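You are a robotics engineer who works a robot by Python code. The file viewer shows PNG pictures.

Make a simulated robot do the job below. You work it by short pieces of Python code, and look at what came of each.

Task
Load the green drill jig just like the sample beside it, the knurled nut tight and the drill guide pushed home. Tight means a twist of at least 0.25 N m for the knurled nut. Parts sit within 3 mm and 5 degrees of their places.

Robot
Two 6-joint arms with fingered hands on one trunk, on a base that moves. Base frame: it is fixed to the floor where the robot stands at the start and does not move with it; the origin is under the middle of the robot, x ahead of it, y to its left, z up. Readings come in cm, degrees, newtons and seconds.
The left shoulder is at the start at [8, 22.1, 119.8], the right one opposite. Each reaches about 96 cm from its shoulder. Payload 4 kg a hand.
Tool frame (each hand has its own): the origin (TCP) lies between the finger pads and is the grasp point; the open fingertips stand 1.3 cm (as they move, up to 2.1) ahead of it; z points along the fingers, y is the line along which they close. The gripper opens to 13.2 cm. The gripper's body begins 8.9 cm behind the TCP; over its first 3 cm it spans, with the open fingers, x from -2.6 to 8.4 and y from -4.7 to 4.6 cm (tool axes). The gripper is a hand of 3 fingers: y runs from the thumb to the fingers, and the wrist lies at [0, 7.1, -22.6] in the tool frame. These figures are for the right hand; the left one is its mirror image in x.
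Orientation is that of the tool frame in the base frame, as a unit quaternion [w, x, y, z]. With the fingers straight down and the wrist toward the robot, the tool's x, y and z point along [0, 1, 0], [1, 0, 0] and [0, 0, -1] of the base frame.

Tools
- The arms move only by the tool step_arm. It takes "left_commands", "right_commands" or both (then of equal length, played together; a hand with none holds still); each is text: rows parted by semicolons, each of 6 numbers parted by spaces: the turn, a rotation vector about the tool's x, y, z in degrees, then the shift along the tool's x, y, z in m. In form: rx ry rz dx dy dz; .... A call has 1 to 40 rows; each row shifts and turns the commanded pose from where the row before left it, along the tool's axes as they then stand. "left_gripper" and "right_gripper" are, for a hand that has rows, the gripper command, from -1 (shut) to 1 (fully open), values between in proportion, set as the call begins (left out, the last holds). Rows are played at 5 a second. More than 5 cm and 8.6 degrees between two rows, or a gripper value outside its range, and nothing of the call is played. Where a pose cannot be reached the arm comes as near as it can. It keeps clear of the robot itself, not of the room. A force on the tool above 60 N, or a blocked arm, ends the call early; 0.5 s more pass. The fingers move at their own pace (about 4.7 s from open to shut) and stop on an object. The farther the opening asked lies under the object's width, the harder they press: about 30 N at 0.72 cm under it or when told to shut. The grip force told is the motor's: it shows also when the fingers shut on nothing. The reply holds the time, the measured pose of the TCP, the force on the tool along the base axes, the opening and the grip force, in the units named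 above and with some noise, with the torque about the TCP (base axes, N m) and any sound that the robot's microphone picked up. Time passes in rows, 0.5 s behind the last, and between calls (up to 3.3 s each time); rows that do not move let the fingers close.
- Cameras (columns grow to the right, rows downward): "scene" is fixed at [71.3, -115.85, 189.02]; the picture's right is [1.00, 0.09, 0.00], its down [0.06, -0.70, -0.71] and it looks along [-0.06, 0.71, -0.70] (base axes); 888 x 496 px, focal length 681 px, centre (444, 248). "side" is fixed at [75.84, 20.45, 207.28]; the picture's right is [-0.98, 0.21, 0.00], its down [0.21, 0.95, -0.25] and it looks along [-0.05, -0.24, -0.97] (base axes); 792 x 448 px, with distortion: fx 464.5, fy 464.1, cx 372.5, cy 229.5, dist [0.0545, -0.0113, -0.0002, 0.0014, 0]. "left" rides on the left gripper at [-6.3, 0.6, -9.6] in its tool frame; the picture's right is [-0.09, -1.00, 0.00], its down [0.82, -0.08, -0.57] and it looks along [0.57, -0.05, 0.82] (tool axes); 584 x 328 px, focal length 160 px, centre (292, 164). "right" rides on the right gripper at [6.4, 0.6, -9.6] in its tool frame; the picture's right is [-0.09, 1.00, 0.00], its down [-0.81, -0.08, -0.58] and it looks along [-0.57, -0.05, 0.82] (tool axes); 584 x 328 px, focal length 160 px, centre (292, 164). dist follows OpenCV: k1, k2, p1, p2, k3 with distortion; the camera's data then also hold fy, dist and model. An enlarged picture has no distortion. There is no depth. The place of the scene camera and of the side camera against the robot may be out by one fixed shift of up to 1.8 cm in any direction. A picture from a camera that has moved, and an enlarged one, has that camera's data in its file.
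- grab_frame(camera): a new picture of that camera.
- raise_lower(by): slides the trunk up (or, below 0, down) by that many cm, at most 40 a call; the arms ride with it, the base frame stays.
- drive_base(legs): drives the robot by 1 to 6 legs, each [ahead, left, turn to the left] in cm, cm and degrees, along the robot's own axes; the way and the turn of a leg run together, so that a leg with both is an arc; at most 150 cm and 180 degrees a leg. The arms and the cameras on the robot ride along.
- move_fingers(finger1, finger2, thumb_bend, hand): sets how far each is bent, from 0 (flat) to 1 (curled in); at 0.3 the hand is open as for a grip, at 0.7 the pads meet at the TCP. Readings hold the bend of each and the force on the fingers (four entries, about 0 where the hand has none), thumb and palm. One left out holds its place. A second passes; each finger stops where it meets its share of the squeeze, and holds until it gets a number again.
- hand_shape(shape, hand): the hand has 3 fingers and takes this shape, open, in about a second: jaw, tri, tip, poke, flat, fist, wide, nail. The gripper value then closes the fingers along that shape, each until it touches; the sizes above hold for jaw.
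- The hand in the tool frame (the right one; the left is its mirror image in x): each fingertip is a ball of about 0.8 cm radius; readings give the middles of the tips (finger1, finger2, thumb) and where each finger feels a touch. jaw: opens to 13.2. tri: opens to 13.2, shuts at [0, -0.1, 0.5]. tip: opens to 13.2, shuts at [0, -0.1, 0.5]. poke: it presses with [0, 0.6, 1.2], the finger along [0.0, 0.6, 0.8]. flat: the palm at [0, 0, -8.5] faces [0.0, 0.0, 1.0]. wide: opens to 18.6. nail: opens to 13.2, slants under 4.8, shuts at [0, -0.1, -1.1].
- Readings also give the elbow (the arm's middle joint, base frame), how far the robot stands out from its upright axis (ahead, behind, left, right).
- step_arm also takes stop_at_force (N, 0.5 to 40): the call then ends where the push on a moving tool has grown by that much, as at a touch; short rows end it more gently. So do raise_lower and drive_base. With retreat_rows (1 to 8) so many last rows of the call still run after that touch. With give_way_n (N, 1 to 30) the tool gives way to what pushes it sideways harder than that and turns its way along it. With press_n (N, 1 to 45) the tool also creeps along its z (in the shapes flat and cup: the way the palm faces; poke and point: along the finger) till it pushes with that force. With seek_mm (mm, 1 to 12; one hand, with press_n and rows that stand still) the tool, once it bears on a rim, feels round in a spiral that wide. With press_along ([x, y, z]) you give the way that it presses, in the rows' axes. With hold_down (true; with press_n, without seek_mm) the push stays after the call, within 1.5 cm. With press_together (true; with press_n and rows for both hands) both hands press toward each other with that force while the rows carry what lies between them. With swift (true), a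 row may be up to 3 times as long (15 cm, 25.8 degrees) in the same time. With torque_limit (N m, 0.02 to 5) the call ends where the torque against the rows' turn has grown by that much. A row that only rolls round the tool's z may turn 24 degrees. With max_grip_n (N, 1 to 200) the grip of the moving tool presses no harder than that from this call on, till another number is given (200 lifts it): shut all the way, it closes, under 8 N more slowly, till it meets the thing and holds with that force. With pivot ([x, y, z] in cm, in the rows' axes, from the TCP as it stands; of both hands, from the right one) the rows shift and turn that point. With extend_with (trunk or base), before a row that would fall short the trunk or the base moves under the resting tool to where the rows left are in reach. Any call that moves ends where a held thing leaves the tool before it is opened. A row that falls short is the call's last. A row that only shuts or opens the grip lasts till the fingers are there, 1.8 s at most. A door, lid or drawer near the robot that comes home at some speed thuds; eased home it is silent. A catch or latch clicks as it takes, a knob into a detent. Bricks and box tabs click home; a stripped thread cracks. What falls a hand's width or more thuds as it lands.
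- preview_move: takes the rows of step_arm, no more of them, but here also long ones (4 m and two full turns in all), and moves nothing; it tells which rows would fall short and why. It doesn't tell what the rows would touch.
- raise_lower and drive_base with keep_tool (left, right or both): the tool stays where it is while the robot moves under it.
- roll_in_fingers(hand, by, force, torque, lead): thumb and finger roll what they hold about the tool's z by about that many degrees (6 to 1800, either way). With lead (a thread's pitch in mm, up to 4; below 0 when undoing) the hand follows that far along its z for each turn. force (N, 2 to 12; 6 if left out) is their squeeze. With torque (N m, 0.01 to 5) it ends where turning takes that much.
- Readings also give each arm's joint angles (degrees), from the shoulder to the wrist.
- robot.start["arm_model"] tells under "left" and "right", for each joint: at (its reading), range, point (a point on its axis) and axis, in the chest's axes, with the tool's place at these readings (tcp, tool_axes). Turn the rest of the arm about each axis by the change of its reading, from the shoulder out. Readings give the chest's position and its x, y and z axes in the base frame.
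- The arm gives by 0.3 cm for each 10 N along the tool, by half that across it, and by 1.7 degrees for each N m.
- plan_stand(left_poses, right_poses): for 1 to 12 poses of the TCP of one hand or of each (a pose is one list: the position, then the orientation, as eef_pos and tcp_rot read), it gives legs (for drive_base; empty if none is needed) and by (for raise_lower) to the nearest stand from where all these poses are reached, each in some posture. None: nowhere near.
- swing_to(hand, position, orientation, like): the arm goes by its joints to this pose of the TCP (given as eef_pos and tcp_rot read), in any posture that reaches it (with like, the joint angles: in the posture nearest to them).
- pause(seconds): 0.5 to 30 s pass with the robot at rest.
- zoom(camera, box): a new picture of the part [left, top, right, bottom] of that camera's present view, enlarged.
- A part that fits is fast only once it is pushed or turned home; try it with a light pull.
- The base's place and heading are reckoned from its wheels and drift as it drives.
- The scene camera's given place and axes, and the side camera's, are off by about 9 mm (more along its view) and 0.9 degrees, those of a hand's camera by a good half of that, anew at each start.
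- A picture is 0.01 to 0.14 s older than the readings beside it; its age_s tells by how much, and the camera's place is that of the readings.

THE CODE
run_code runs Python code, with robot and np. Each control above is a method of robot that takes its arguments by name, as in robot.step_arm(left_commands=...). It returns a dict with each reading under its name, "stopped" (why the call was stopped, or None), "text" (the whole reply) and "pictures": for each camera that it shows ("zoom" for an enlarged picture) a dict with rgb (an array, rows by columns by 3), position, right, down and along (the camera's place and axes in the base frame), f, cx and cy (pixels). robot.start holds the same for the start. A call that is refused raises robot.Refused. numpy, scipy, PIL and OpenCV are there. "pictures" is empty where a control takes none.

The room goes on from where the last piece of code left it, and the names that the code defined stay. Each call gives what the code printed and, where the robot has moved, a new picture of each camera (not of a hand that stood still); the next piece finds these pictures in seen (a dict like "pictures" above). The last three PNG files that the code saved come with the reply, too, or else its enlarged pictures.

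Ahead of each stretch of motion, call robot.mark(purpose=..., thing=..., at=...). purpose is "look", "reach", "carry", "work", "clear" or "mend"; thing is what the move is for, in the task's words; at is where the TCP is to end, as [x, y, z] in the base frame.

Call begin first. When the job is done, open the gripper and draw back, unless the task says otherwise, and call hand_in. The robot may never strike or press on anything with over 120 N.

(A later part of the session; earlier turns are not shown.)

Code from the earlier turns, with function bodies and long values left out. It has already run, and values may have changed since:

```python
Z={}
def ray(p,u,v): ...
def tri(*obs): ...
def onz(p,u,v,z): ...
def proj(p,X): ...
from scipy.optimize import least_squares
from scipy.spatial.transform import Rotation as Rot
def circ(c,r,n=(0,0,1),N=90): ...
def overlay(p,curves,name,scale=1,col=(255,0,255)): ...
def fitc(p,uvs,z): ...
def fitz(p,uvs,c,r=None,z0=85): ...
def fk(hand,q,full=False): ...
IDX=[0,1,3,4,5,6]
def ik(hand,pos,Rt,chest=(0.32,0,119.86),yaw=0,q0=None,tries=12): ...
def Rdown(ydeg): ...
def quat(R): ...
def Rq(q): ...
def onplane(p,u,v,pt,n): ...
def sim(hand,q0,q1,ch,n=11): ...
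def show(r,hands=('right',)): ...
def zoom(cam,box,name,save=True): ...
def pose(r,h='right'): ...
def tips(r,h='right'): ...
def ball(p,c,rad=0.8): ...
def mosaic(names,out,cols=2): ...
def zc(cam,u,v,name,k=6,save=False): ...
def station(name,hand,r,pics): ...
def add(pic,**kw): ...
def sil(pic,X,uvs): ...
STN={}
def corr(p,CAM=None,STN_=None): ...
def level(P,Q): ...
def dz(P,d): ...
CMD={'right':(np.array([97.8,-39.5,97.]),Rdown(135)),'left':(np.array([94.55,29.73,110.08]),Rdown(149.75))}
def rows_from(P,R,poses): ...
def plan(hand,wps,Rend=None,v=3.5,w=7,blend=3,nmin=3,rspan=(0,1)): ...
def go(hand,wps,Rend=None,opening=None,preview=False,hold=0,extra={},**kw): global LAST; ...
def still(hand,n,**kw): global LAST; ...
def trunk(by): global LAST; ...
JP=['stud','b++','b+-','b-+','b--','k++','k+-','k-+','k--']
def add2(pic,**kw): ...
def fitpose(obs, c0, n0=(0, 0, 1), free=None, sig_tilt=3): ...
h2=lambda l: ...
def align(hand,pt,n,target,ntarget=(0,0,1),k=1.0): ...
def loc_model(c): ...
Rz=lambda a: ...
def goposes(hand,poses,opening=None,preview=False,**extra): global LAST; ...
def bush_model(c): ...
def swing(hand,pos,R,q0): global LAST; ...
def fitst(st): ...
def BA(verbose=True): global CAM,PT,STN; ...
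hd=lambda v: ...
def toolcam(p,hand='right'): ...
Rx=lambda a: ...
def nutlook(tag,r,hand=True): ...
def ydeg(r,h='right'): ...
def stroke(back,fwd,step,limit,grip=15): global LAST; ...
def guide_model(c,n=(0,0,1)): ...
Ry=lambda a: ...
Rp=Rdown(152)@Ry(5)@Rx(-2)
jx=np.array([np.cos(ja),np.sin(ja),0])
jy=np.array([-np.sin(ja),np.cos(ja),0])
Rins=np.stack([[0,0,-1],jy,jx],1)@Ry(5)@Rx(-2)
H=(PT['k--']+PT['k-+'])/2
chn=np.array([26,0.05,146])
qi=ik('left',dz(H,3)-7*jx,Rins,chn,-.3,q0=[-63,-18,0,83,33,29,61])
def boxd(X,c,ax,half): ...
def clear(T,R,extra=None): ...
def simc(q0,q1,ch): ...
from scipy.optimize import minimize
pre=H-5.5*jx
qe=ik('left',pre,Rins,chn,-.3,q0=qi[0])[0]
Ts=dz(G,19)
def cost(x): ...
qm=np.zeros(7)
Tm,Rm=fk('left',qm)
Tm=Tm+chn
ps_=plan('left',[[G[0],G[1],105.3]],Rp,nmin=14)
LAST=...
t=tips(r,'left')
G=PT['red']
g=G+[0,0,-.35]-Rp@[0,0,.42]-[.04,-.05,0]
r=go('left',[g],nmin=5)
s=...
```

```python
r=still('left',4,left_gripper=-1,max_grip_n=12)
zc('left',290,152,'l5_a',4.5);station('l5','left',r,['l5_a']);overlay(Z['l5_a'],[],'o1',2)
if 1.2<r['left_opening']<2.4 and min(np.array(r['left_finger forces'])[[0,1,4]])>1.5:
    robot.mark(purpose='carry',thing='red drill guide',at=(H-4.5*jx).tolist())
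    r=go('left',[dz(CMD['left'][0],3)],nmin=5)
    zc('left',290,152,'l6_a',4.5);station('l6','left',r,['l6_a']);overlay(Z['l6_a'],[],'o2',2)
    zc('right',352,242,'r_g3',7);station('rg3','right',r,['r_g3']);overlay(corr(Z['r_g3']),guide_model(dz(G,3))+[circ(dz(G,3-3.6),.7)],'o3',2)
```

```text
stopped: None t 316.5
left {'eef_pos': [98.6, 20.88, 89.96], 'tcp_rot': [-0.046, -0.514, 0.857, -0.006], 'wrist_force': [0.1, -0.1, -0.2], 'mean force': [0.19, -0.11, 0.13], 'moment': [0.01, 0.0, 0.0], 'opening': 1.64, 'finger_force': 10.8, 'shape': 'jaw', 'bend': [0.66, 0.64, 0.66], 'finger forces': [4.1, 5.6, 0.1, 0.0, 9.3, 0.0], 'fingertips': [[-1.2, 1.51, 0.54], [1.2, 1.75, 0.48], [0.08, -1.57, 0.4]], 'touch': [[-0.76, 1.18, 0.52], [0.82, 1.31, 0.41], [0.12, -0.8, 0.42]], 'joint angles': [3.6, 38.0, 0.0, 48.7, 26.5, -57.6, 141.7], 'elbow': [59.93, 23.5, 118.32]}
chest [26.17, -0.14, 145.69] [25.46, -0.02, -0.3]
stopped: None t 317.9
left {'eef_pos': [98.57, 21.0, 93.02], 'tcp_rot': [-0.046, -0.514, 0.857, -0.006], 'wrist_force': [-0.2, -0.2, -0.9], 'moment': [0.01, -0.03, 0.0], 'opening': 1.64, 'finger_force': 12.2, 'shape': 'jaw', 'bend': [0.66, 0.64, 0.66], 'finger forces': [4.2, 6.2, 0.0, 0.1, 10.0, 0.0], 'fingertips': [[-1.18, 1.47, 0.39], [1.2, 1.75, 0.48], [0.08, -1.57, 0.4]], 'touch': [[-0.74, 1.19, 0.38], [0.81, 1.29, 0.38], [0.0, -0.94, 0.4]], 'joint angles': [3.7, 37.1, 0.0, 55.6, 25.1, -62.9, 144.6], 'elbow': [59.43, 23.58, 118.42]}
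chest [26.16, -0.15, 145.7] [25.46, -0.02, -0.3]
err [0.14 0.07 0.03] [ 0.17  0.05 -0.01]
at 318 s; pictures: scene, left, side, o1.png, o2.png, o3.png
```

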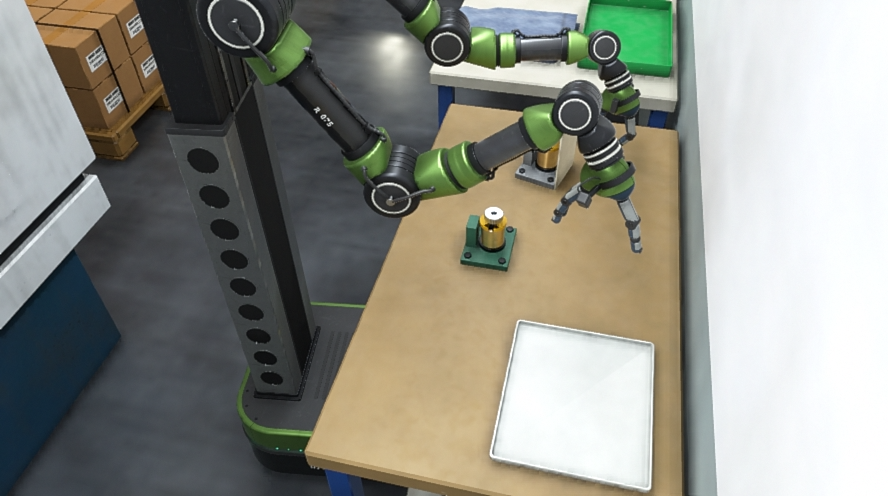

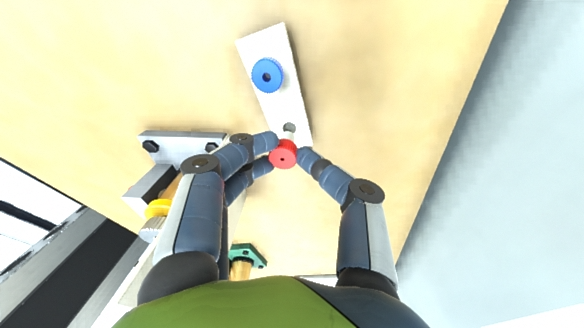

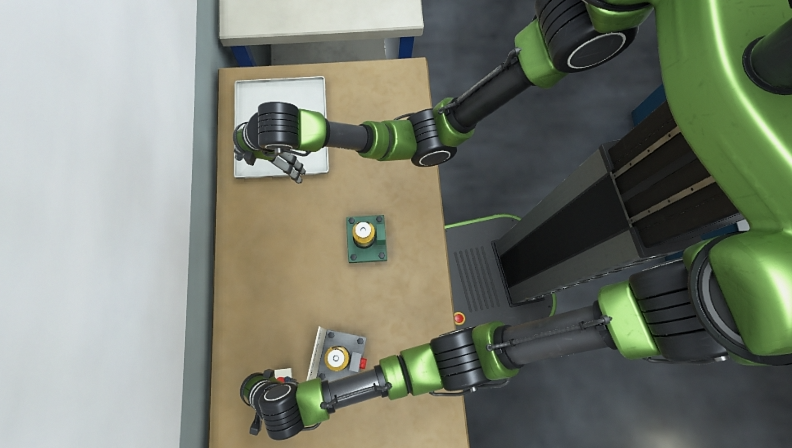

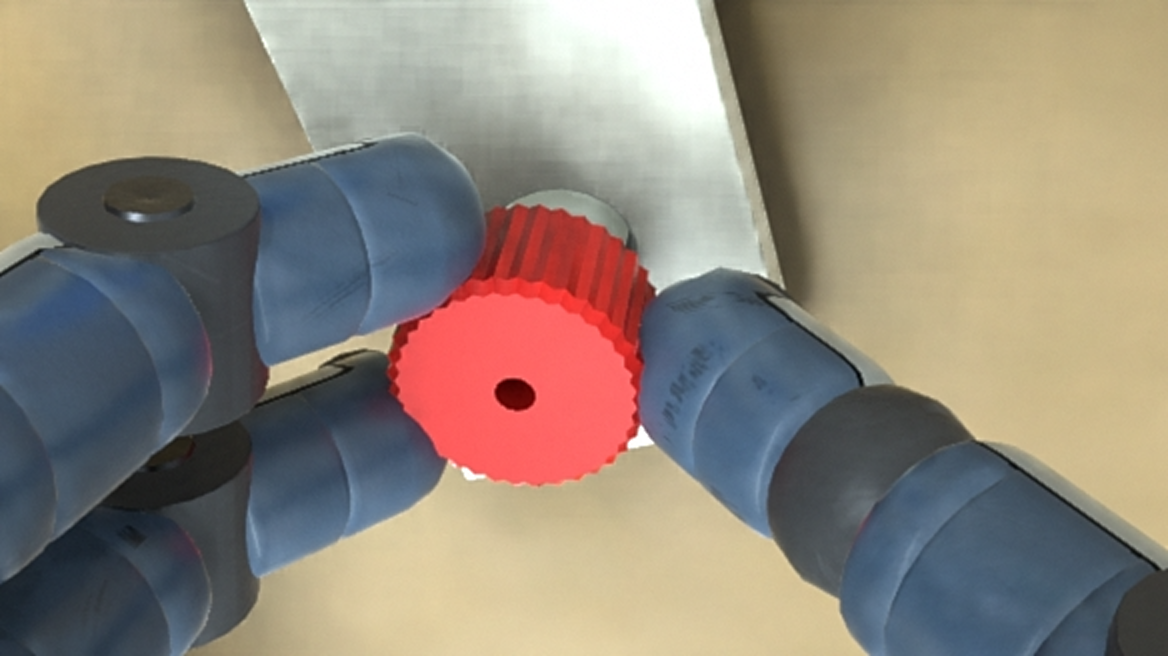

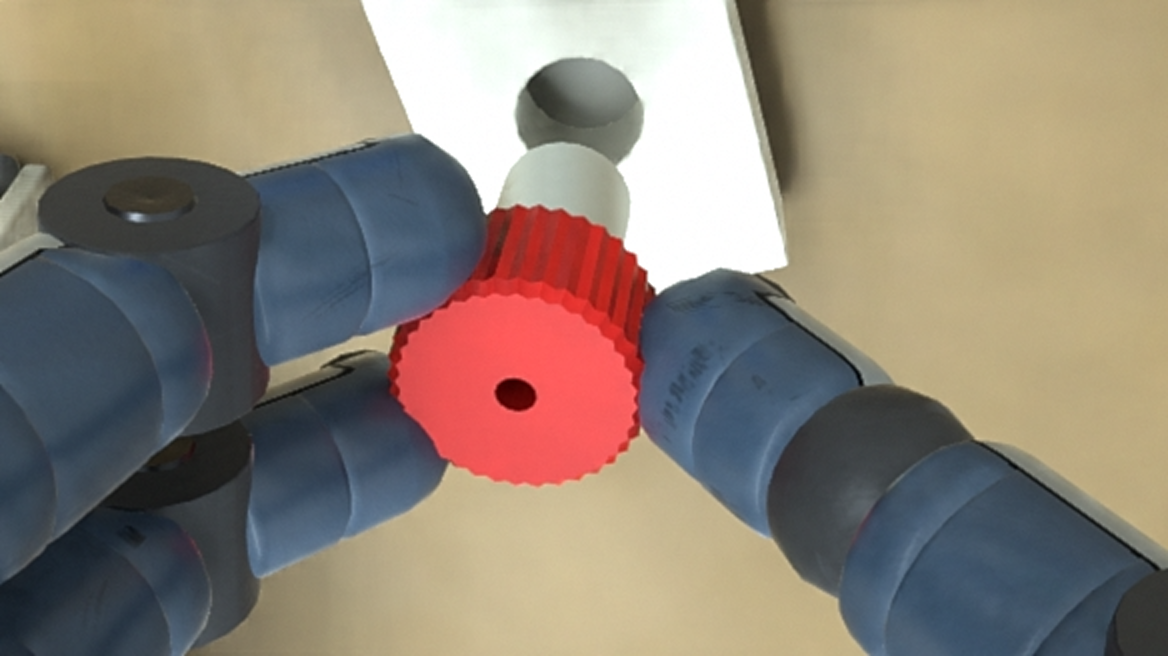

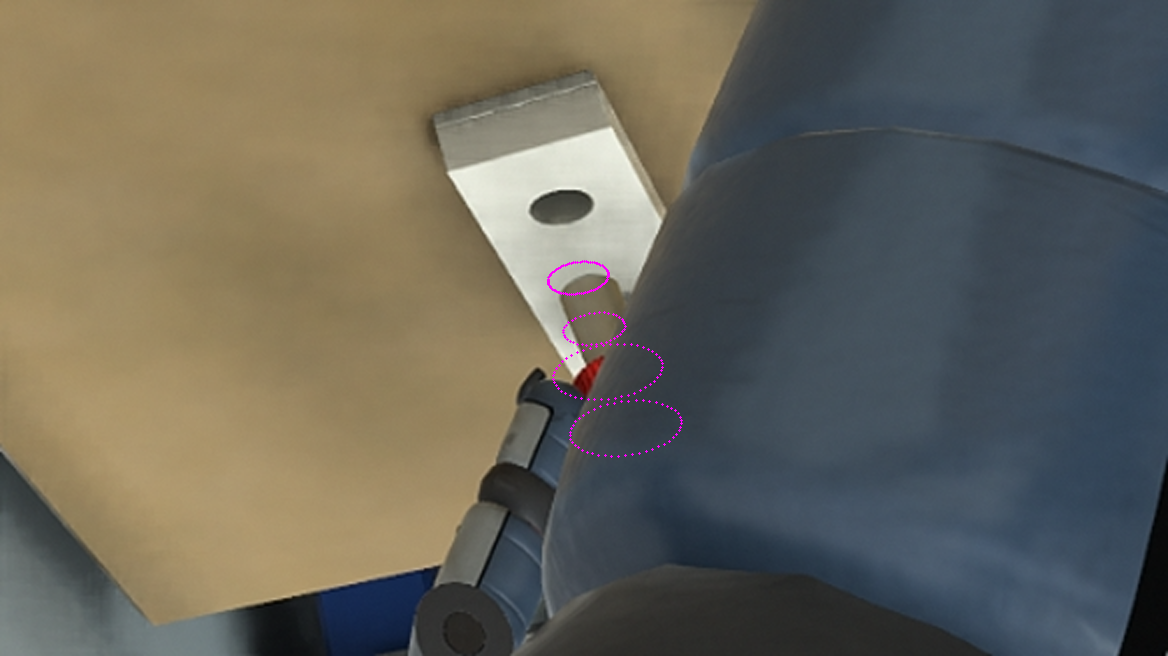

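```python
gob=lambda pic:[(pic,0,0,h2([(515,394)])),(pic,-.07,1.19,h2([(390,375),(540,486),(515,279),(590,303),(610,462)])),(pic,-1.33,1.19,h2([(530,206),(610,233),(645,275)])),(pic,-3.45,.7,h2([(565,141),(520,161),(615,165),(630,200)]))]
c,n=fitpose(gob('l6_a'),dz(G,3),sig_tilt=10)
q=corr(Z['l6_a']);qt=toolcam(Z['l6_a'],'left');Mq=np.stack([qt[k] for k in('right','down','along')],1)@np.stack([q[k] for k in('right','down','along')],0)
ct=qt['position']+Mq@(c-q['position']);at=-Mq@n;print('top in tool',ct,'axis',at*100,'planned',Rp.T@[0,0,-100])
def Rfor(at):
    w=np.cross(at,[0,0,1]);return np.stack([[0,0,-1],jy,jx],1)@Rot.from_rotvec(w/np.linalg.norm(w)*np.arcsin(np.linalg.norm(w))).as_matrix()
Rins=Rfor(at);print(Rins@at,Rins[:,2])
H=np.array([66.31,-9.15,91.08]);pre=H-5.2*jx-Rins@ct
chn=np.array(r['chest position'])
qe=ik('left',pre,Rins,chn,-.3,q0=qe)[0];print(pre,qe)
for qm in ([-48,-27,0,130,5,-28,115],[-42,-22,0,128,8,-32,120]):
    qm=np.array(qm,float);Tm,Rm=fk('left',qm);Tm=Tm+chn;print(Tm,Rm[:,2],simc(qm,qe,chn))
    ps_=plan('left',[[G[0],G[1],110],[84,13,111],Tm],Rm,blend=3.5,v=4,w=8,rspan=(.25,1))
    q0=r['left_joint angles'];worst={}
    for P_,R_ in ps_:
        s=ik('left',P_,R_,chn,-.3,q0=q0)
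        if not s: print('fail',P_);break
        q0=s[0];print(P_.round(),q0.round(),{k:round(v,1) for k,v in clear(P_,R_).items() if v<6})
    goposes('left',ps_,preview=True)
```

```text
res [ 0.1 -0.6  0.3 -0.4 -0.5 -1.2  0.2  0.5  0.4  1.2 -1.3  0.6 -0.4  0.3  0.4 -0.2]
top in tool [0.32 0.59 0.22] axis [ -8.6  -11.65  98.95] planned [-8.72 -3.48 99.56]
[ 0.99 -0.15 -0.  ] [ 1.   -0.03 -0.09]
[60.96 -8.97 91.42] [-78.38 -16.93   0.    86.74  70.66  39.27  30.49]
[ 66.46  -3.74 104.66] [ 0.85 -0.15 -0.51] ({'jig': -0.4, 'sample': 19.3, 'sign': 21.7, 'table': 1.4, 'rhand': 14.4}, np.float64(7.9), np.float64(91.4))
[98. 21. 94.] [  4.  37.   0.  57.  25. -65. 145.] {'sample': 2.4, 'sign': 2.2, 'table': 4.0}
[98. 21. 96.] [  4.  37.   0.  60.  24. -67. 147.] {'sample': 3.2, 'sign': 2.2, 'table': 5.6}
[98. 21. 98.] [  4.  37.   0.  63.  24. -70. 148.] {'sample': 4.8, 'sign': 2.2}
[ 98.  21. 101.] [  4.  38.   0.  67.  23. -74. 150.] {'sign': 2.9}
[ 98.  21. 104.] [  4.  38.   0.  70.  23. -78. 152.] {'sign': 4.8}
[ 98.  21. 107.] [  4.  40.   0.  73.  23. -82. 153.] {}
[ 97.  20. 110.] [  3.  37.   0.  83.  23. -86. 151.] {}
[ 94.  18. 110.] [  1.  30.   0.  96.  23. -87. 149.] {'sign': 5.9}
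[ 91.  17. 111.] [ -1.  23.   0. 107.  24. -86. 145.] {'sign': 5.0}
[ 87.  15. 111.] [ -3.  16.   0. 116.  24. -85. 141.] {'sign': 4.7}
[ 84.  13. 111.] [ -6.   9.   0. 124.  24. -81. 136.] {'sign': 4.9}
[ 81.  10. 110.] [-11.   2.   0. 129.  23. -75. 131.] {'sign': 5.0}
[ 79.   8. 109.] [-15.  -5.   0. 132.  22. -68. 126.] {}
[ 76.   5. 108.] [-21. -11.   0. 134.  21. -60. 122.] {}
[ 74.   3. 107.] [-26. -16.   0. 135.  19. -52. 118.] {}
[ 72.   1. 107.] [-32. -20.   0. 134.  17. -45. 115.] {}
[ 70.  -0. 106.] [-37. -23.   0. 133.  14. -39. 114.] {}
[ 68.  -2. 105.] [-42. -25.   0. 132.  11. -34. 114.] {}
[ 67.  -3. 105.] [-45. -27.   0. 131.   7. -30. 114.] {}
[ 66.  -4. 105.] [-48. -27.   0. 130.   5. -28. 115.] {}
20 rows: every row is in reach
[ 69.98  -2.96 104.11] [ 0.8  -0.11 -0.59] ({'jig': -0.7, 'sample': 17.0, 'sign': 18.6, 'table': 1.4, 'rhand': 12.2}, np.float64(8.6), np.float64(91.4))
[98. 21. 94.] [  4.  37.   0.  57.  25. -65. 145.] {'sample': 2.4, 'sign': 2.2, 'table': 4.0}
[98. 21. 96.] [  4.  37.   0.  60.  24. -67. 147.] {'sample': 3.3, 'sign': 2.2, 'table': 5.7}
[98. 21. 98.] [  4.  37.   0.  64.  24. -71. 148.] {'sample': 4.9, 'sign': 2.2}
[ 98.  21. 101.] [  4.  38.   0.  67.  23. -74. 150.] {'sign': 3.0}
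[ 98.  21. 104.] [  4.  39.   0.  70.  23. -78. 152.] {'sign': 5.0}
[ 98.  21. 107.] [  4.  40.   0.  74.  23. -82. 153.] {}
[ 97.  20. 110.] [  3.  36.   0.  86.  23. -85. 151.] {}
[ 93.  18. 110.] [  1.  29.   0.  98.  23. -86. 148.] {'sign': 5.8}
[ 90.  16. 111.] [ -1.  22.   0. 108.  24. -86. 145.] {'sign': 4.9}
[ 87.  14. 111.] [ -4.  15.   0. 118.  24. -84. 141.] {'sign': 4.8}
[ 84.  12. 111.] [ -7.   8.   0. 125.  23. -80. 137.] {'sign': 4.8}
[ 81.  10. 110.] [-11.   1.   0. 129.  22. -73. 133.] {'sign': 4.8}
[ 79.   7. 108.] [-16.  -5.   0. 131.  21. -66. 129.] {}
[ 77.   5. 107.] [-22. -10.   0. 132.  19. -58. 125.] {}
[ 75.   3. 107.] [-27. -15.   0. 132.  17. -51. 122.] {}
[ 73.   1. 106.] [-32. -18.   0. 131.  15. -44. 121.] {}
[ 72.  -1. 105.] [-36. -20.   0. 130.  12. -39. 120.] {}
[ 71.  -2. 104.] [-39. -21.   0. 129.  10. -35. 120.] {}
[ 70.  -3. 104.] [-42. -22.   0. 128.   8. -32. 120.] {'jig': 5.9}
19 rows: every row is in reach
at 318 s; pictures: scene, side
```

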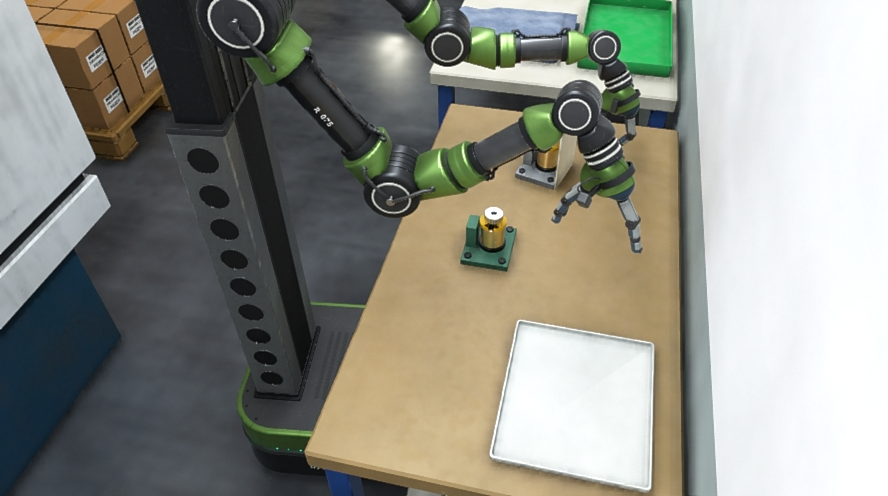

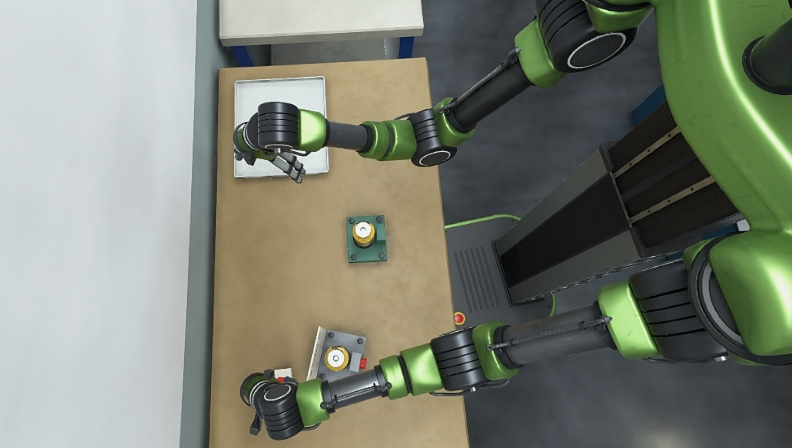

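```python
ct2=np.array([.15,.4,.15])
pre=H-4.6*jx-Rins@ct2
e=dz(pre,2.5)-3.5*jx
qe2=ik('left',e,Rins,chn,-.3,q0=qe)[0]
qm=np.array([-52,-30,0,131,3,-27,112.]);Tm,Rm=fk('left',qm);Tm=Tm+chn;res=simc(qm,qe2,chn);print(Tm,e,qe2,res)
ps_=plan('left',[[G[0]+.3,G[1],110.5],[84,13,111.5],Tm],Rm,blend=3.5,v=3.6,w=7,rspan=(.25,1))
t=goposes('left',ps_,preview=True)
if 'every row' in t and min(res[0].values())>2.5:
    robot.mark(purpose='carry',thing='red drill guide',at=pre.tolist())
    r=goposes('left',ps_)
    if r['stopped'] is None:
        zc('left',292,130,'l7_a',2);station('l7','left',r,['l7_a'])
        r=swing('left',e,Rins,qe2)
        zc('left',290,152,'l8_a',4.5);zc('left',292,140,'l8_b',2.2);station('l8','left',r,['l8_a','l8_b']);overlay(corr(Z['l8_b']),[PT[k] for k in JP+['holeout']],'o1',2)
```

```text
[ 64.04  -4.07 104.52] [58.15 -8.35 93.74] [-85.08 -19.87   0.    93.17  78.43  44.48  22.92] ({'jig': 2.6, 'sample': 20.7, 'sign': 23.7, 'table': 4.3, 'rhand': 16.2}, np.float64(8.9), np.float64(93.7))
24 rows: every row is in reach
stopped: None t 323.1
left {'eef_pos': [64.33, -4.1, 104.47], 'tcp_rot': [0.504, 0.025, 0.858, -0.092], 'wrist_force': [0.2, 0.0, -1.0], 'moment': [-0.01, 0.01, -0.03], 'opening': 1.67, 'finger_force': 12.0, 'shape': 'jaw', 'bend': [0.66, 0.65, 0.66], 'finger forces': [4.2, 7.7, 0.0, 0.0, 10.8, 0.1], 'fingertips': [[-1.18, 1.47, 0.39], [1.13, 1.76, 0.35], [0.08, -1.57, 0.4]], 'touch': [[-0.69, 1.09, 0.41], [0.81, 1.26, 0.37], [0.14, -0.87, 0.42]], 'joint angles': [-51.6, -29.4, 0.0, 130.6, 3.2, -27.4, 111.7], 'elbow': [24.19, 34.07, 111.48]}
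chest [25.74, 0.02, 145.75] [25.46, -0.02, -0.3]
err [ 0.29 -0.03 -0.05] [ 0.11  0.26 -0.01]
[array([-84.06, -19.55,   0.  ,  92.85,  77.93,  43.52,  23.2 ])]
Traceback (most recent call last):
  File "code76", line 14, in <module>
    r=swing('left',e,Rins,qe2)
  File "code36", line 5, in swing
    r=robot.swing_to(hand=hand,position=[float(x) for x in pos],orientation=quat(R),like=s[0].tolist());LAST=r;show(r,(hand,))
Refused: it found no way there; nothing moved
at 323 s; pictures: scene, left, side, 250_zoom.png
```

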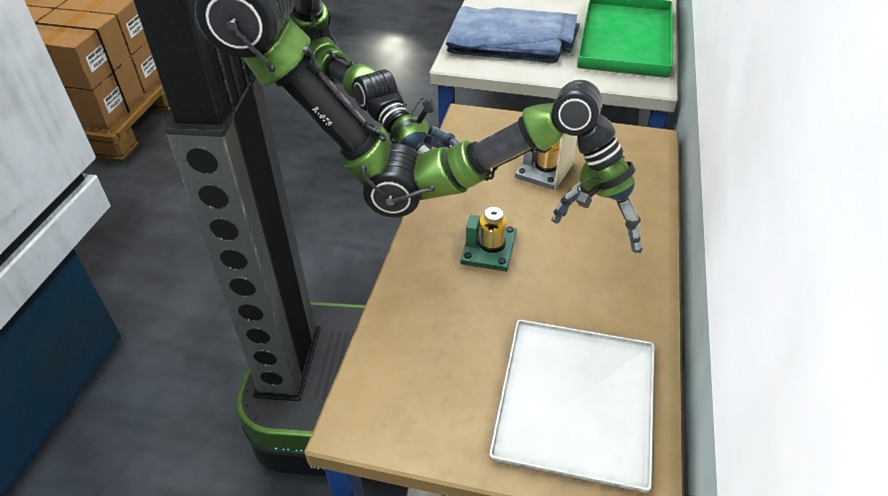

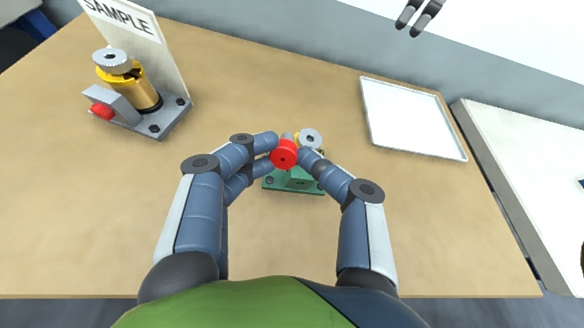

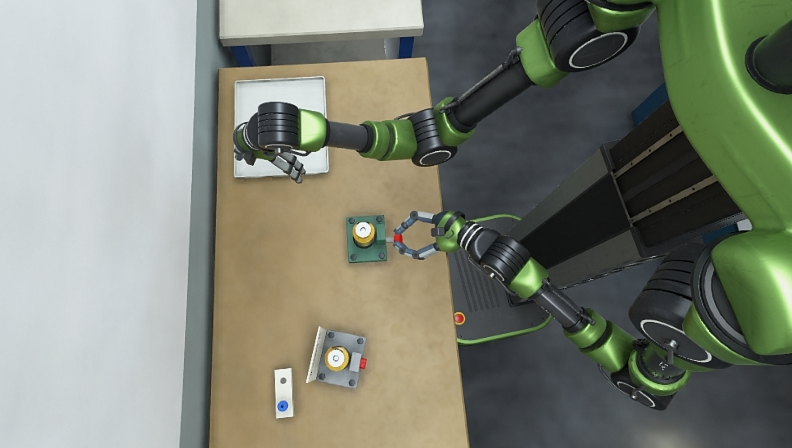

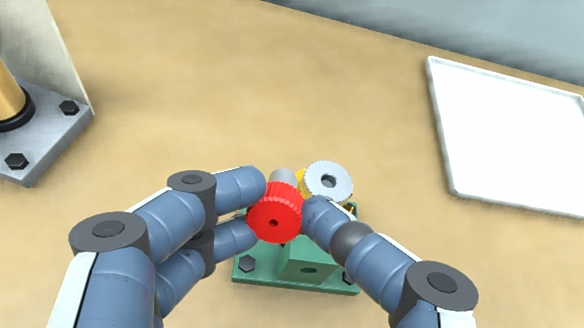

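```python
r=LAST;chn=np.array(r['chest position'])
for nm,P_ in (('e',e),('pre',pre),('pre+4z',dz(pre,4)),('home',pre+3.2*jx)):
    print(nm,P_,ik('left',P_,Rins,chn,-.3,q0=qe),'wrist',P_+Rins@[0,7.1,-22.6])
    print(robot.plan_stand(left_poses=[list(map(float,P_))+quat(Rins)])['text'].replace('\n',' '))
    goposes('left',[(P_,Rins)],preview=True)
sd=dict(seen['side']);sd['cam']='side';sc=dict(seen['scene']);sc['cam']='scene'
print([onz(corr(sd),u,v,30) for u,v in[(493,242),(511,302)]])
```

```text
e [58.15 -8.35 93.74] [array([-84.06, -19.55,   0.  ,  92.85,  77.93,  43.52,  23.2 ])] wrist [35.87 -0.55 95.72]
legs: [] by: 0.0
1 rows: left hand would fall short: row 1 (row 1: joint 6 at its end (1 is at the shoulder); short by 6.9 cm and 14.0 degrees; another posture of the arm reaches the last pose; with extend_with the robot looks for a place from which the rows are in reach)
left fingertips at the last pose, as now bent (base frame): [[58.8, -6.9, 94.9], [58.6, -6.7, 92.5], [58.6, -9.9, 93.6]]
pre [61.61 -8.87 91.24] [array([-75.87, -16.35,   0.  ,  85.86,  68.39,  37.17,  32.27])] wrist [39.33 -1.07 93.22]
legs: [] by: 0.0
1 rows: left hand would fall short: row 1 (row 1: joint 6 at its end (1 is at the shoulder); short by 7.4 cm and 13.0 degrees; another posture of the arm reaches the last pose; with extend_with the robot looks for a place from which the rows are in reach)
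left fingertips at the last pose, as now bent (base frame): [[62.3, -7.4, 92.4], [62.1, -7.2, 90.0], [62.1, -10.4, 91.1]]
pre+4z [61.61 -8.87 95.24] [array([-75.85, -18.82,   0.  ,  94.99,  77.09,  35.17,  21.5 ])] wrist [39.33 -1.07 97.22]
legs: [] by: 0.0
1 rows: left hand would fall short: row 1 (row 1: joint 6 at its end (1 is at the shoulder); short by 4.9 cm and 11.0 degrees; another posture of the arm reaches the last pose; with extend_with the robot looks for a place from which the rows are in reach)
left fingertips at the last pose, as now bent (base frame): [[62.3, -7.4, 96.4], [62.1, -7.2, 94.0], [62.1, -10.4, 95.2]]
home [64.78 -9.34 91.24] [array([-69.13, -14.37,   0.  ,  84.27,  62.72,  31.25,  36.29])] wrist [42.49 -1.54 93.22]
legs: [] by: 0.0
1 rows: left hand would fall short: row 1 (row 1: joint 6 at its end (1 is at the shoulder); short by 6.9 cm and 12.0 degrees; another posture of the arm reaches the last pose; with extend_with the robot looks for a place from which the rows are in reach)
left fingertips at the last pose, as now bent (base frame): [[65.5, -7.9, 92.4], [65.3, -7.7, 90.0], [65.3, -10.9, 91.1]]
[array([ 20.73, -11.86,  30.  ]), array([20.5 , 12.08, 30.  ])]
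at 323 s; pictures: scene, side
```

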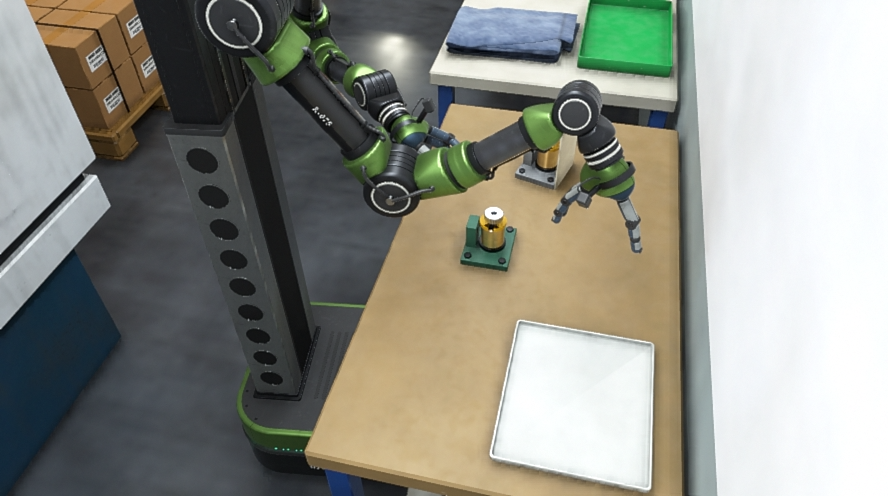

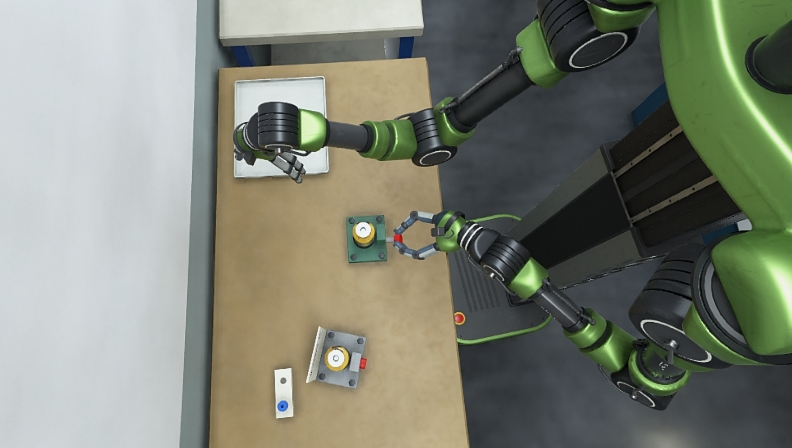

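```python
q0=np.array(r['left_joint angles']);q0=ik('left',CMD['left'][0],CMD['left'][1],chn,-.3,q0=q0)[0]
endp=pre-.8*jx;q1=ik('left',endp,Rins,chn,-.3,q0=qe)[0]
Rc=Rz(-.3)
def wristpath(n=24):
    out=[];q=q0.copy();P0_=CMD['left'][0];C1=np.array([59.,-4.5,99]);C2=dz(endp,1)-3.5*jx
    for i in range(1,n+1):
        t=i/n;s=.3*t+.7*(3*t*t-2*t**3)
        P_=(1-s)**3*P0_+3*s*(1-s)**2*C1+3*s*s*(1-s)*C2+s**3*endp
        u=np.clip((s-.3)/.7,0,1);u=u*u*(2-u);v=1-(1-s)**1.6
        q[4]=q0[4]+(q1[4]-q0[4])*u;q[6]=q0[6]+(q1[6]-q0[6])*u;q[5]=q0[5]+(q1[5]-q0[5])*v
        def f(x):
            qq=q.copy();qq[[0,1,3]]=x;return Rc@fk('left',qq)[0]+chn-P_
        q[[0,1,3]]=least_squares(f,q[[0,1,3]]).x
        R_=Rc@fk('left',q)[1];dR=np.degrees(Rot.from_matrix(R_@(out[-1][1] if out else CMD['left'][1]).T).magnitude());out.append((P_,R_))
        print(P_.round(1),q.round(),round(dR,1),{k:round(v,1) for k,v in clear(P_,R_).items() if v<6})
    return out
ps_=wristpath(20)
t=goposes('left',ps_,preview=True);print(t)
```

```text
[ 63.7  -4.1 104.2] [-52. -30.   0. 130.   4. -25. 111.] 0.8 {'jig': 5.5}
[ 63.3  -4.2 103.7] [-52. -31.   0. 129.   4. -22. 111.] 1.2 {'jig': 5.0}
[ 62.8  -4.3 103. ] [-53. -32.   0. 127.   4. -18. 111.] 1.6 {'jig': 4.5}
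[ 62.2  -4.4 102.3] [-54. -33.   0. 126.   4. -14. 111.] 1.8 {'jig': 3.9}
[ 61.6  -4.6 101.4] [-55. -33.   0. 123.   4.  -9. 111.] 2.1 {'jig': 3.3}
[ 61.   -4.9 100.4] [-56. -34.   0. 121.   4.  -4. 111.] 2.2 {'jig': 2.9}
[60.4 -5.2 99.4] [-58. -34.   0. 117.   4.   2. 111.] 2.3 {'jig': 2.6}
[60.  -5.6 98.3] [-59. -33.   0. 114.   5.   7. 110.] 2.3 {'jig': 2.6}
[59.5 -6.  97.2] [-61. -33.   0. 110.   8.  12. 106.] 2.3 {'jig': 2.8}
[59.2 -6.4 96.2] [-63. -32.   0. 106.  13.  17. 100.] 2.2 {'jig': 3.0}
[59.1 -6.8 95.2] [-65. -30.   0. 102.  20.  22.  92.] 2.4 {'jig': 3.1}
[59.  -7.2 94.3] [-68. -28.   0.  98.  27.  26.  83.] 2.7 {'jig': 3.1, 'table': 5.3}
[59.  -7.6 93.5] [-71. -26.   0.  95.  34.  29.  74.] 3.2 {'jig': 2.9, 'table': 4.3}
[59.2 -7.9 92.9] [-73. -24.   0.  92.  42.  32.  65.] 3.6 {'jig': 2.7, 'table': 3.4}
[59.4 -8.2 92.3] [-75. -22.   0.  90.  49.  34.  56.] 3.8 {'jig': 2.4, 'table': 2.7}
[59.7 -8.4 91.9] [-77. -20.   0.  88.  55.  36.  49.] 3.7 {'jig': 2.1, 'table': 2.1}
[60.  -8.5 91.6] [-77. -19.   0.  87.  61.  37.  42.] 3.3 {'jig': 1.8, 'table': 1.7}
[60.3 -8.6 91.4] [-78. -18.   0.  87.  65.  38.  37.] 2.7 {'jig': 1.4, 'table': 1.5}
[60.6 -8.7 91.3] [-78. -17.   0.  86.  68.  39.  34.] 2.0 {'jig': 1.2, 'table': 1.3}
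[60.8 -8.7 91.2] [-78. -17.   0.  86.  70.  39.  31.] 1.3 {'jig': 1.0, 'table': 1.2}
20 rows: every row is in reach
every row is in reach
left fingertips at the last pose, as now bent (base frame): [[61.5, -7.3, 92.4], [61.3, -7.1, 90.0], [61.3, -10.3, 91.2]]
at 323 s; pictures: scene, side
```

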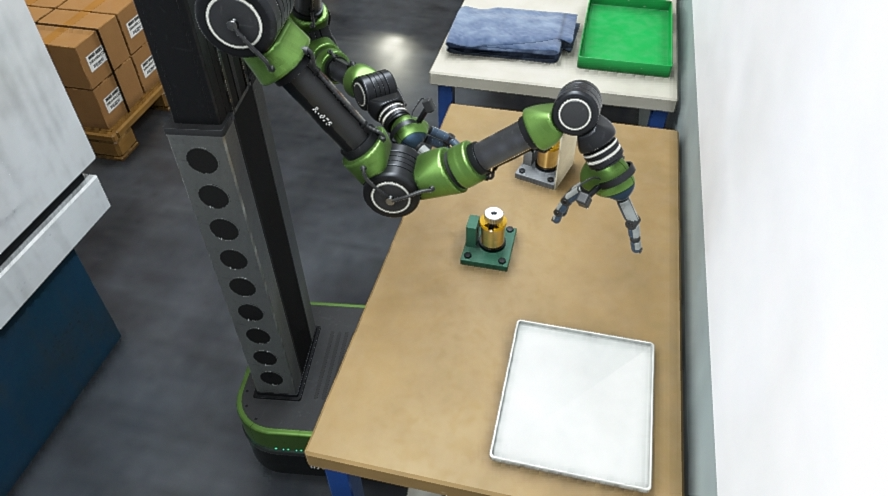

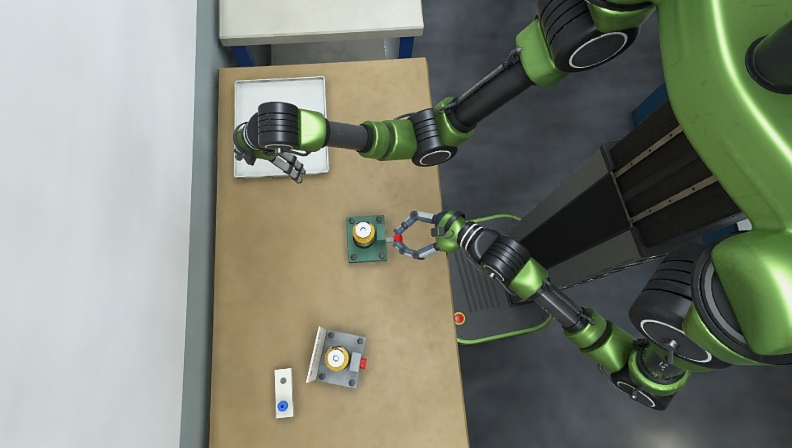

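```python
robot.mark(purpose='carry',thing='red drill guide',at=endp.tolist())
r=goposes('left',ps_[:10])
if r['stopped'] is None and r['left_joint angles'][5]>8:
    r=goposes('left',ps_[10:])
zc('left',290,152,'l8_a',4.5);zc('left',292,165,'l8_b',2.4);station('l8','left',r,['l8_a','l8_b']);overlay(corr(Z['l8_b']),[PT[k] for k in JP+['holeout']],'o1',2)
zc('scene',455,230,'sc_g4',9);zc('side',392,238,'sd_g4',10)
overlay(corr(Z['sc_g4']),[H-k*jx for k in range(7)],'o2',1);overlay(corr(Z['sd_g4']),[H-k*jx for k in range(7)],'o3',1)
```

```text
stopped: None t 325.6
left {'eef_pos': [59.26, -6.5, 96.06], 'tcp_rot': [0.585, 0.021, 0.783, -0.21], 'wrist_force': [-0.5, 0.6, -0.2], 'moment': [-0.03, 0.04, 0.01], 'opening': 1.67, 'finger_force': 11.6, 'shape': 'jaw', 'bend': [0.66, 0.65, 0.66], 'finger forces': [4.1, 7.7, 0.1, 0.0, 10.9, 0.0], 'fingertips': [[-1.18, 1.47, 0.39], [1.13, 1.76, 0.35], [0.08, -1.57, 0.4]], 'touch': [[-0.75, 1.11, 0.4], [0.79, 1.28, 0.34], [0.09, -1.01, 0.36]], 'joint angles': [-63.5, -31.3, 0.0, 106.0, 16.6, 17.2, 96.2], 'elbow': [26.51, 36.53, 111.72]}
chest [25.75, 0.02, 145.75] [25.46, -0.02, -0.3]
err [ 0.02 -0.12 -0.13] [ 0.13 -0.07  0.16]
stopped: None t 328.1
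left {'eef_pos': [60.9, -8.79, 91.24], 'tcp_rot': [0.676, 0.013, 0.737, -0.007], 'wrist_force': [-0.1, -0.2, 0.1], 'moment': [0.02, 0.01, 0.01], 'opening': 1.66, 'finger_force': 12.5, 'shape': 'jaw', 'bend': [0.66, 0.65, 0.66], 'finger forces': [4.0, 7.8, 0.0, 0.1, 10.9, 0.1], 'fingertips': [[-1.18, 1.47, 0.39], [1.13, 1.76, 0.35], [0.08, -1.57, 0.4]], 'touch': [[-0.67, 1.12, 0.4], [0.73, 1.26, 0.39], [0.12, -0.9, 0.42]], 'joint angles': [-78.0, -16.6, 0.0, 86.2, 70.1, 39.1, 30.8], 'elbow': [32.44, 28.9, 108.95]}
chest [25.76, -0.02, 145.75] [25.46, -0.02, -0.3]
err [ 0.08 -0.04 -0.  ] [0.13 0.02 0.17]
at 328 s; pictures: scene, left, side, o1.png, o2.png, o3.png
```

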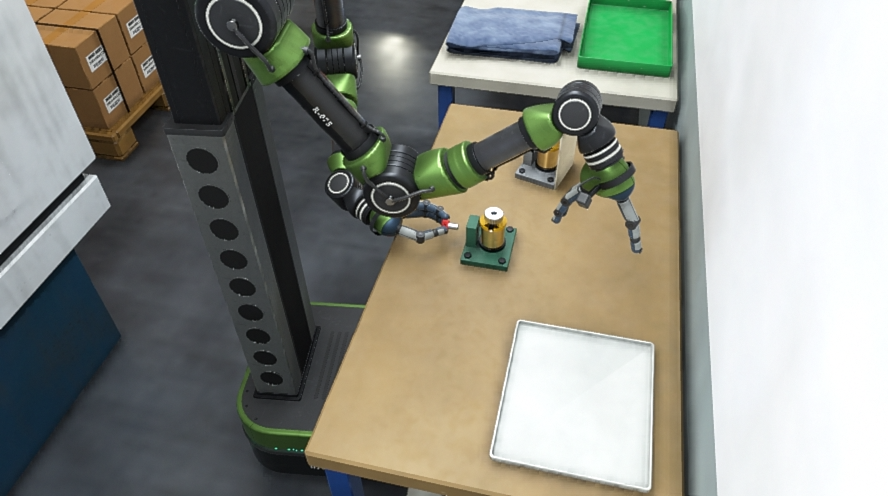

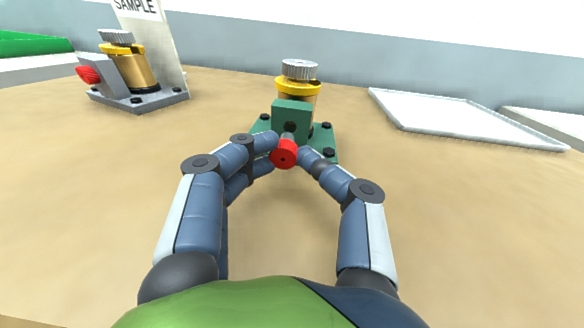

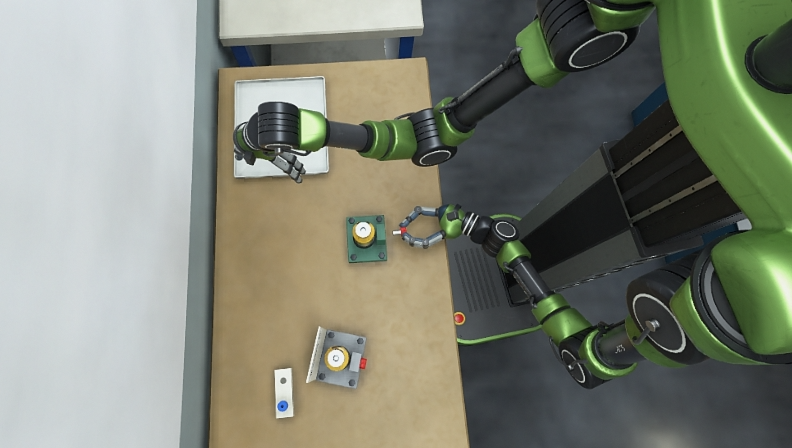

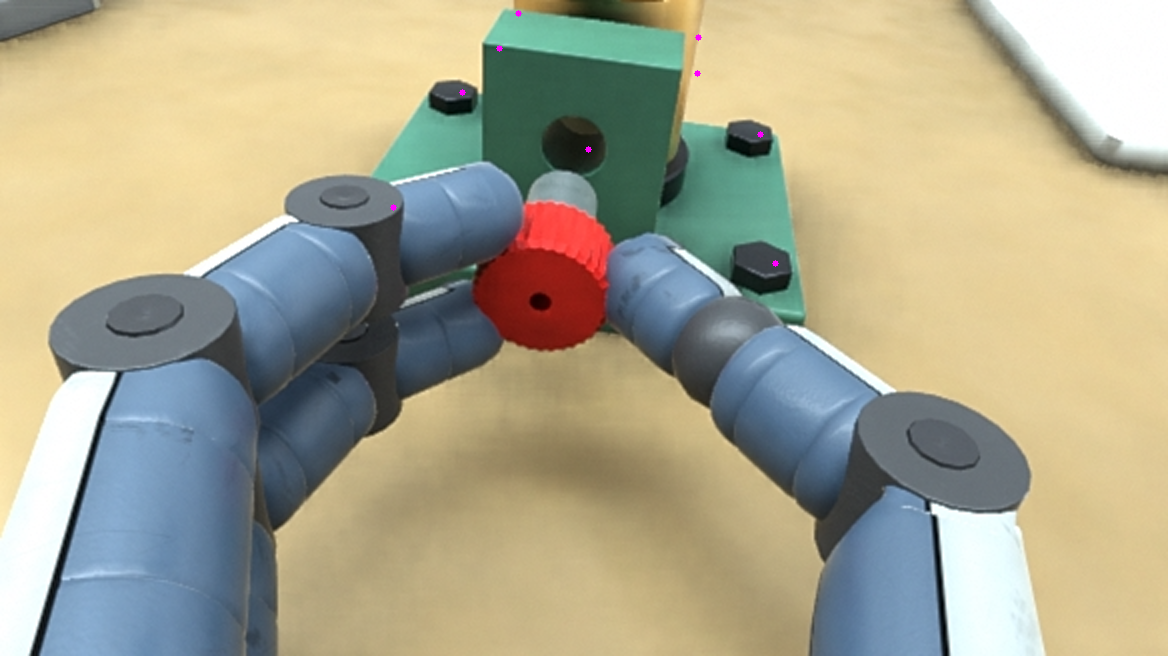

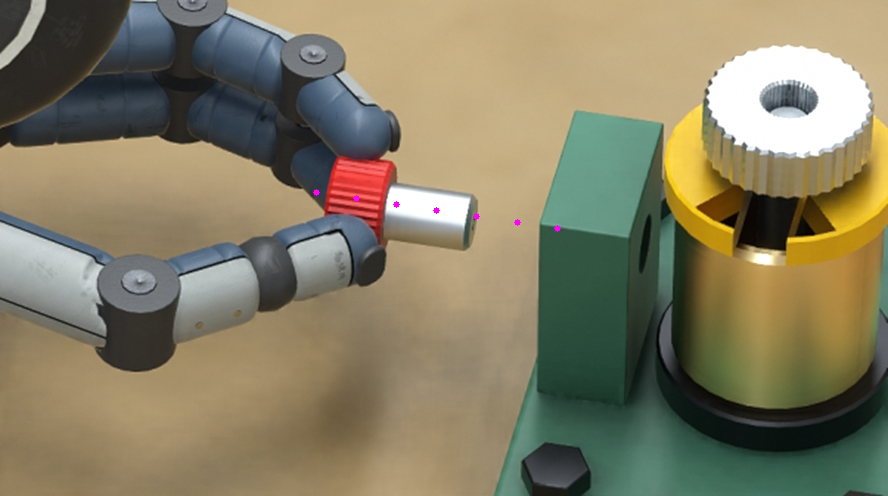

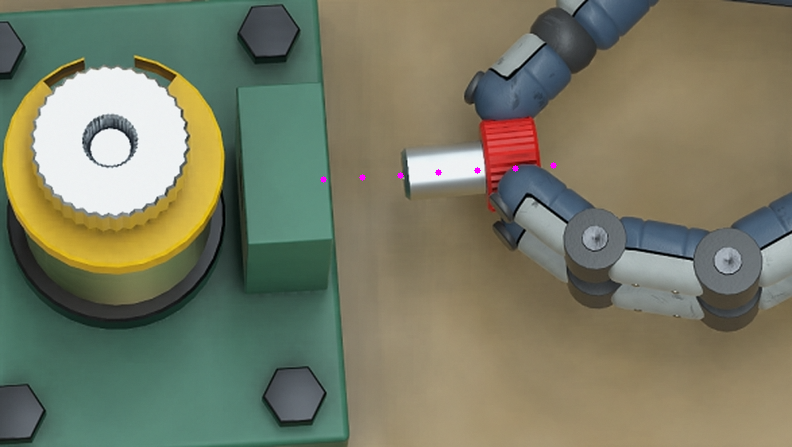

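```python
add2('l8_b',holeout=(574,146),kMP=(483,43),kMM=(683,69),kPP=(505,10),kPM=(685,33),bMM=(762,260),bPM=(749,131.5),bPP=(453,91))
add('sc_g4',kMM=(541,225),kPM=(629,236),kPP=(663,124),kMP=(576,110),holein=(645,242))
add('sd_g4',kPM=(237,88),kMM=(322,82),kMP=(332,239),kPP=(247,244),bMM=(269,31),bMP=(294,394))
BA(['holeout','holein','k--','k-+','k++','k+-','stud']);print(STN['l8'])
a,b=corr(Z['sc_g4']),corr(Z['sd_g4'])
tip_,e1=tri((a,473,222.5),(b,403,174));base_,e2=tri((a,390,210.5),(b,486,169));d=(tip_-base_);print(tip_,e1,base_,e2,np.linalg.norm(d),hd(d),np.degrees(np.arcsin(d[2]/np.linalg.norm(d))))
H=PT['holeout'];J=np.stack([jx,jy,[0,0,1]],0);print(J@(tip_-H),J@(base_-H))
c,n=fitpose([('l8_b',0,0,h2([(540,301.5)])),('l8_b',-.07,1.19,h2([(474,291),(550,350),(541,240)])),('l8_b',-1.33,1.19,h2([(548,202),(590,215)])),('l8_b',-3.4,.68,h2([(563,170),(538,180),(589,182)])),('sc_g4',-3.52,0,[(473,222.5)]),('sd_g4',-3.52,0,[(403,174)]),('sc_g4',-1.4,0,[(390,210.5)]),('sd_g4',-1.4,0,[(486,169)])],base_-1.4*jx,-jx,sig_tilt=10)
print(J@(c-H),J@(c-3.52*n-H),J@-n*57.3)
```

```text
cost 58.07110412894507 603 [('left', array([ 0.7,  0.6, -0.3, -1.4, -0.3, -2.3]))] {'scene': array([ 0.28,  0.59, -0.24, -0.08, -0.86,  0.77]), 'side': array([-0.44,  0.03,  0.1 , -0.29, -1.13, -0.13]), 'left': array([ 0.28,  0.25, -0.11, -0.7 , -0.14, -1.14]), 'right': array([ 0.45,  0.15, -0.5 ,  0.45,  0.56, -0.75])}
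holeout [66.32 -9.13 91.09]
holein [68.46 -9.43 91.08]
k-- [ 66.02 -11.18  93.12]
k-+ [66.63 -7.09 93.12]
k++ [68.76 -7.41 93.13]
k+- [ 68.13 -11.5   93.14]
stud [71.72 -9.96 95.67]
[-0.05 -0.   -0.12 -0.02 -0.17 -0.02]
[64.27 -8.89 90.95] [0.0, 0.0] [62.17 -8.57 90.92] [0.05, 0.05] 2.1192382145036874 -8.680631079555173 0.7159526613665614
[-2.07 -0.07 -0.15] [-4.19 -0.06 -0.17]
res [ 0.1  0.5  1.5  1.8 -0.1  0.7  0.  -0.7 -0.1 -0.5  0.7 -0.3 -0.7 -0.1 -1.9 -1.2 -2.6 -2.7 -0.1  0.1]
[-5.57 -0.16 -0.05] [-2.06 -0.07 -0.13] [57.27  1.48 -1.31]
at 328 s; pictures: none, as the robot has not moved
```

```python
P=CMD['left'][0];Pa=P+.07*jy+[0,0,.14]
robot.mark(purpose='carry',thing='red drill guide',at=(Pa+4.19*jx).tolist())
r=go('left',[Pa+1.2*jx,Pa+3.0*jx],nmin=11,blend=.5,hold=2,extra=dict(stop_at_force=6))
def glook(tag,r):
    zc('left',290,145,'l_'+tag,3.5);station('l'+tag,'left',r,['l_'+tag]);overlay(Z['l_'+tag],[],'o1',2)
    zc('scene',462,230,'sc_'+tag,10);zc('side',385,238,'sd_'+tag,12)
    overlay(corr(Z['sc_'+tag]),[H-k*jx for k in (0,1.4,3)],'o2',1);overlay(corr(Z['sd_'+tag]),[H-k*jx for k in (0,1.4,3)],'o3',1)
    print([l for l in r['text'].split('\n') if not l.startswith(('left_','right_','chest','stands','robot x','trunk'))])
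glook('g5',r)
```

```text
stopped: None t 330.9
left {'eef_pos': [63.96, -9.34, 91.37], 'tcp_rot': [0.675, 0.012, 0.738, -0.007], 'wrist_force': [0.1, 0.9, -1.3], 'mean force': [-0.08, 0.63, -1.01], 'moment': [-0.03, 0.06, 0.0], 'opening': 1.66, 'finger_force': 11.9, 'shape': 'jaw', 'bend': [0.66, 0.65, 0.66], 'finger forces': [4.2, 8.1, 0.1, 0.1, 10.4, 0.0], 'fingertips': [[-1.18, 1.47, 0.39], [1.13, 1.76, 0.35], [0.08, -1.57, 0.4]], 'touch': [[-0.72, 1.14, 0.42], [0.72, 1.31, 0.38], [0.1, -0.93, 0.42]], 'joint angles': [-71.4, -15.1, 0.0, 85.3, 65.6, 33.2, 33.7], 'elbow': [31.72, 27.68, 108.31]}
chest [25.76, -0.01, 145.75] [25.46, -0.02, -0.3]
err [ 0.16 -0.22 -0.01] [0.05 0.18 0.25]
['time: 330.9', "left joints allow a turn about the tool's z of: [10.0, -140.0]"]
at 331 s; pictures: scene, left, side, o1.png, o2.png, o3.png
```

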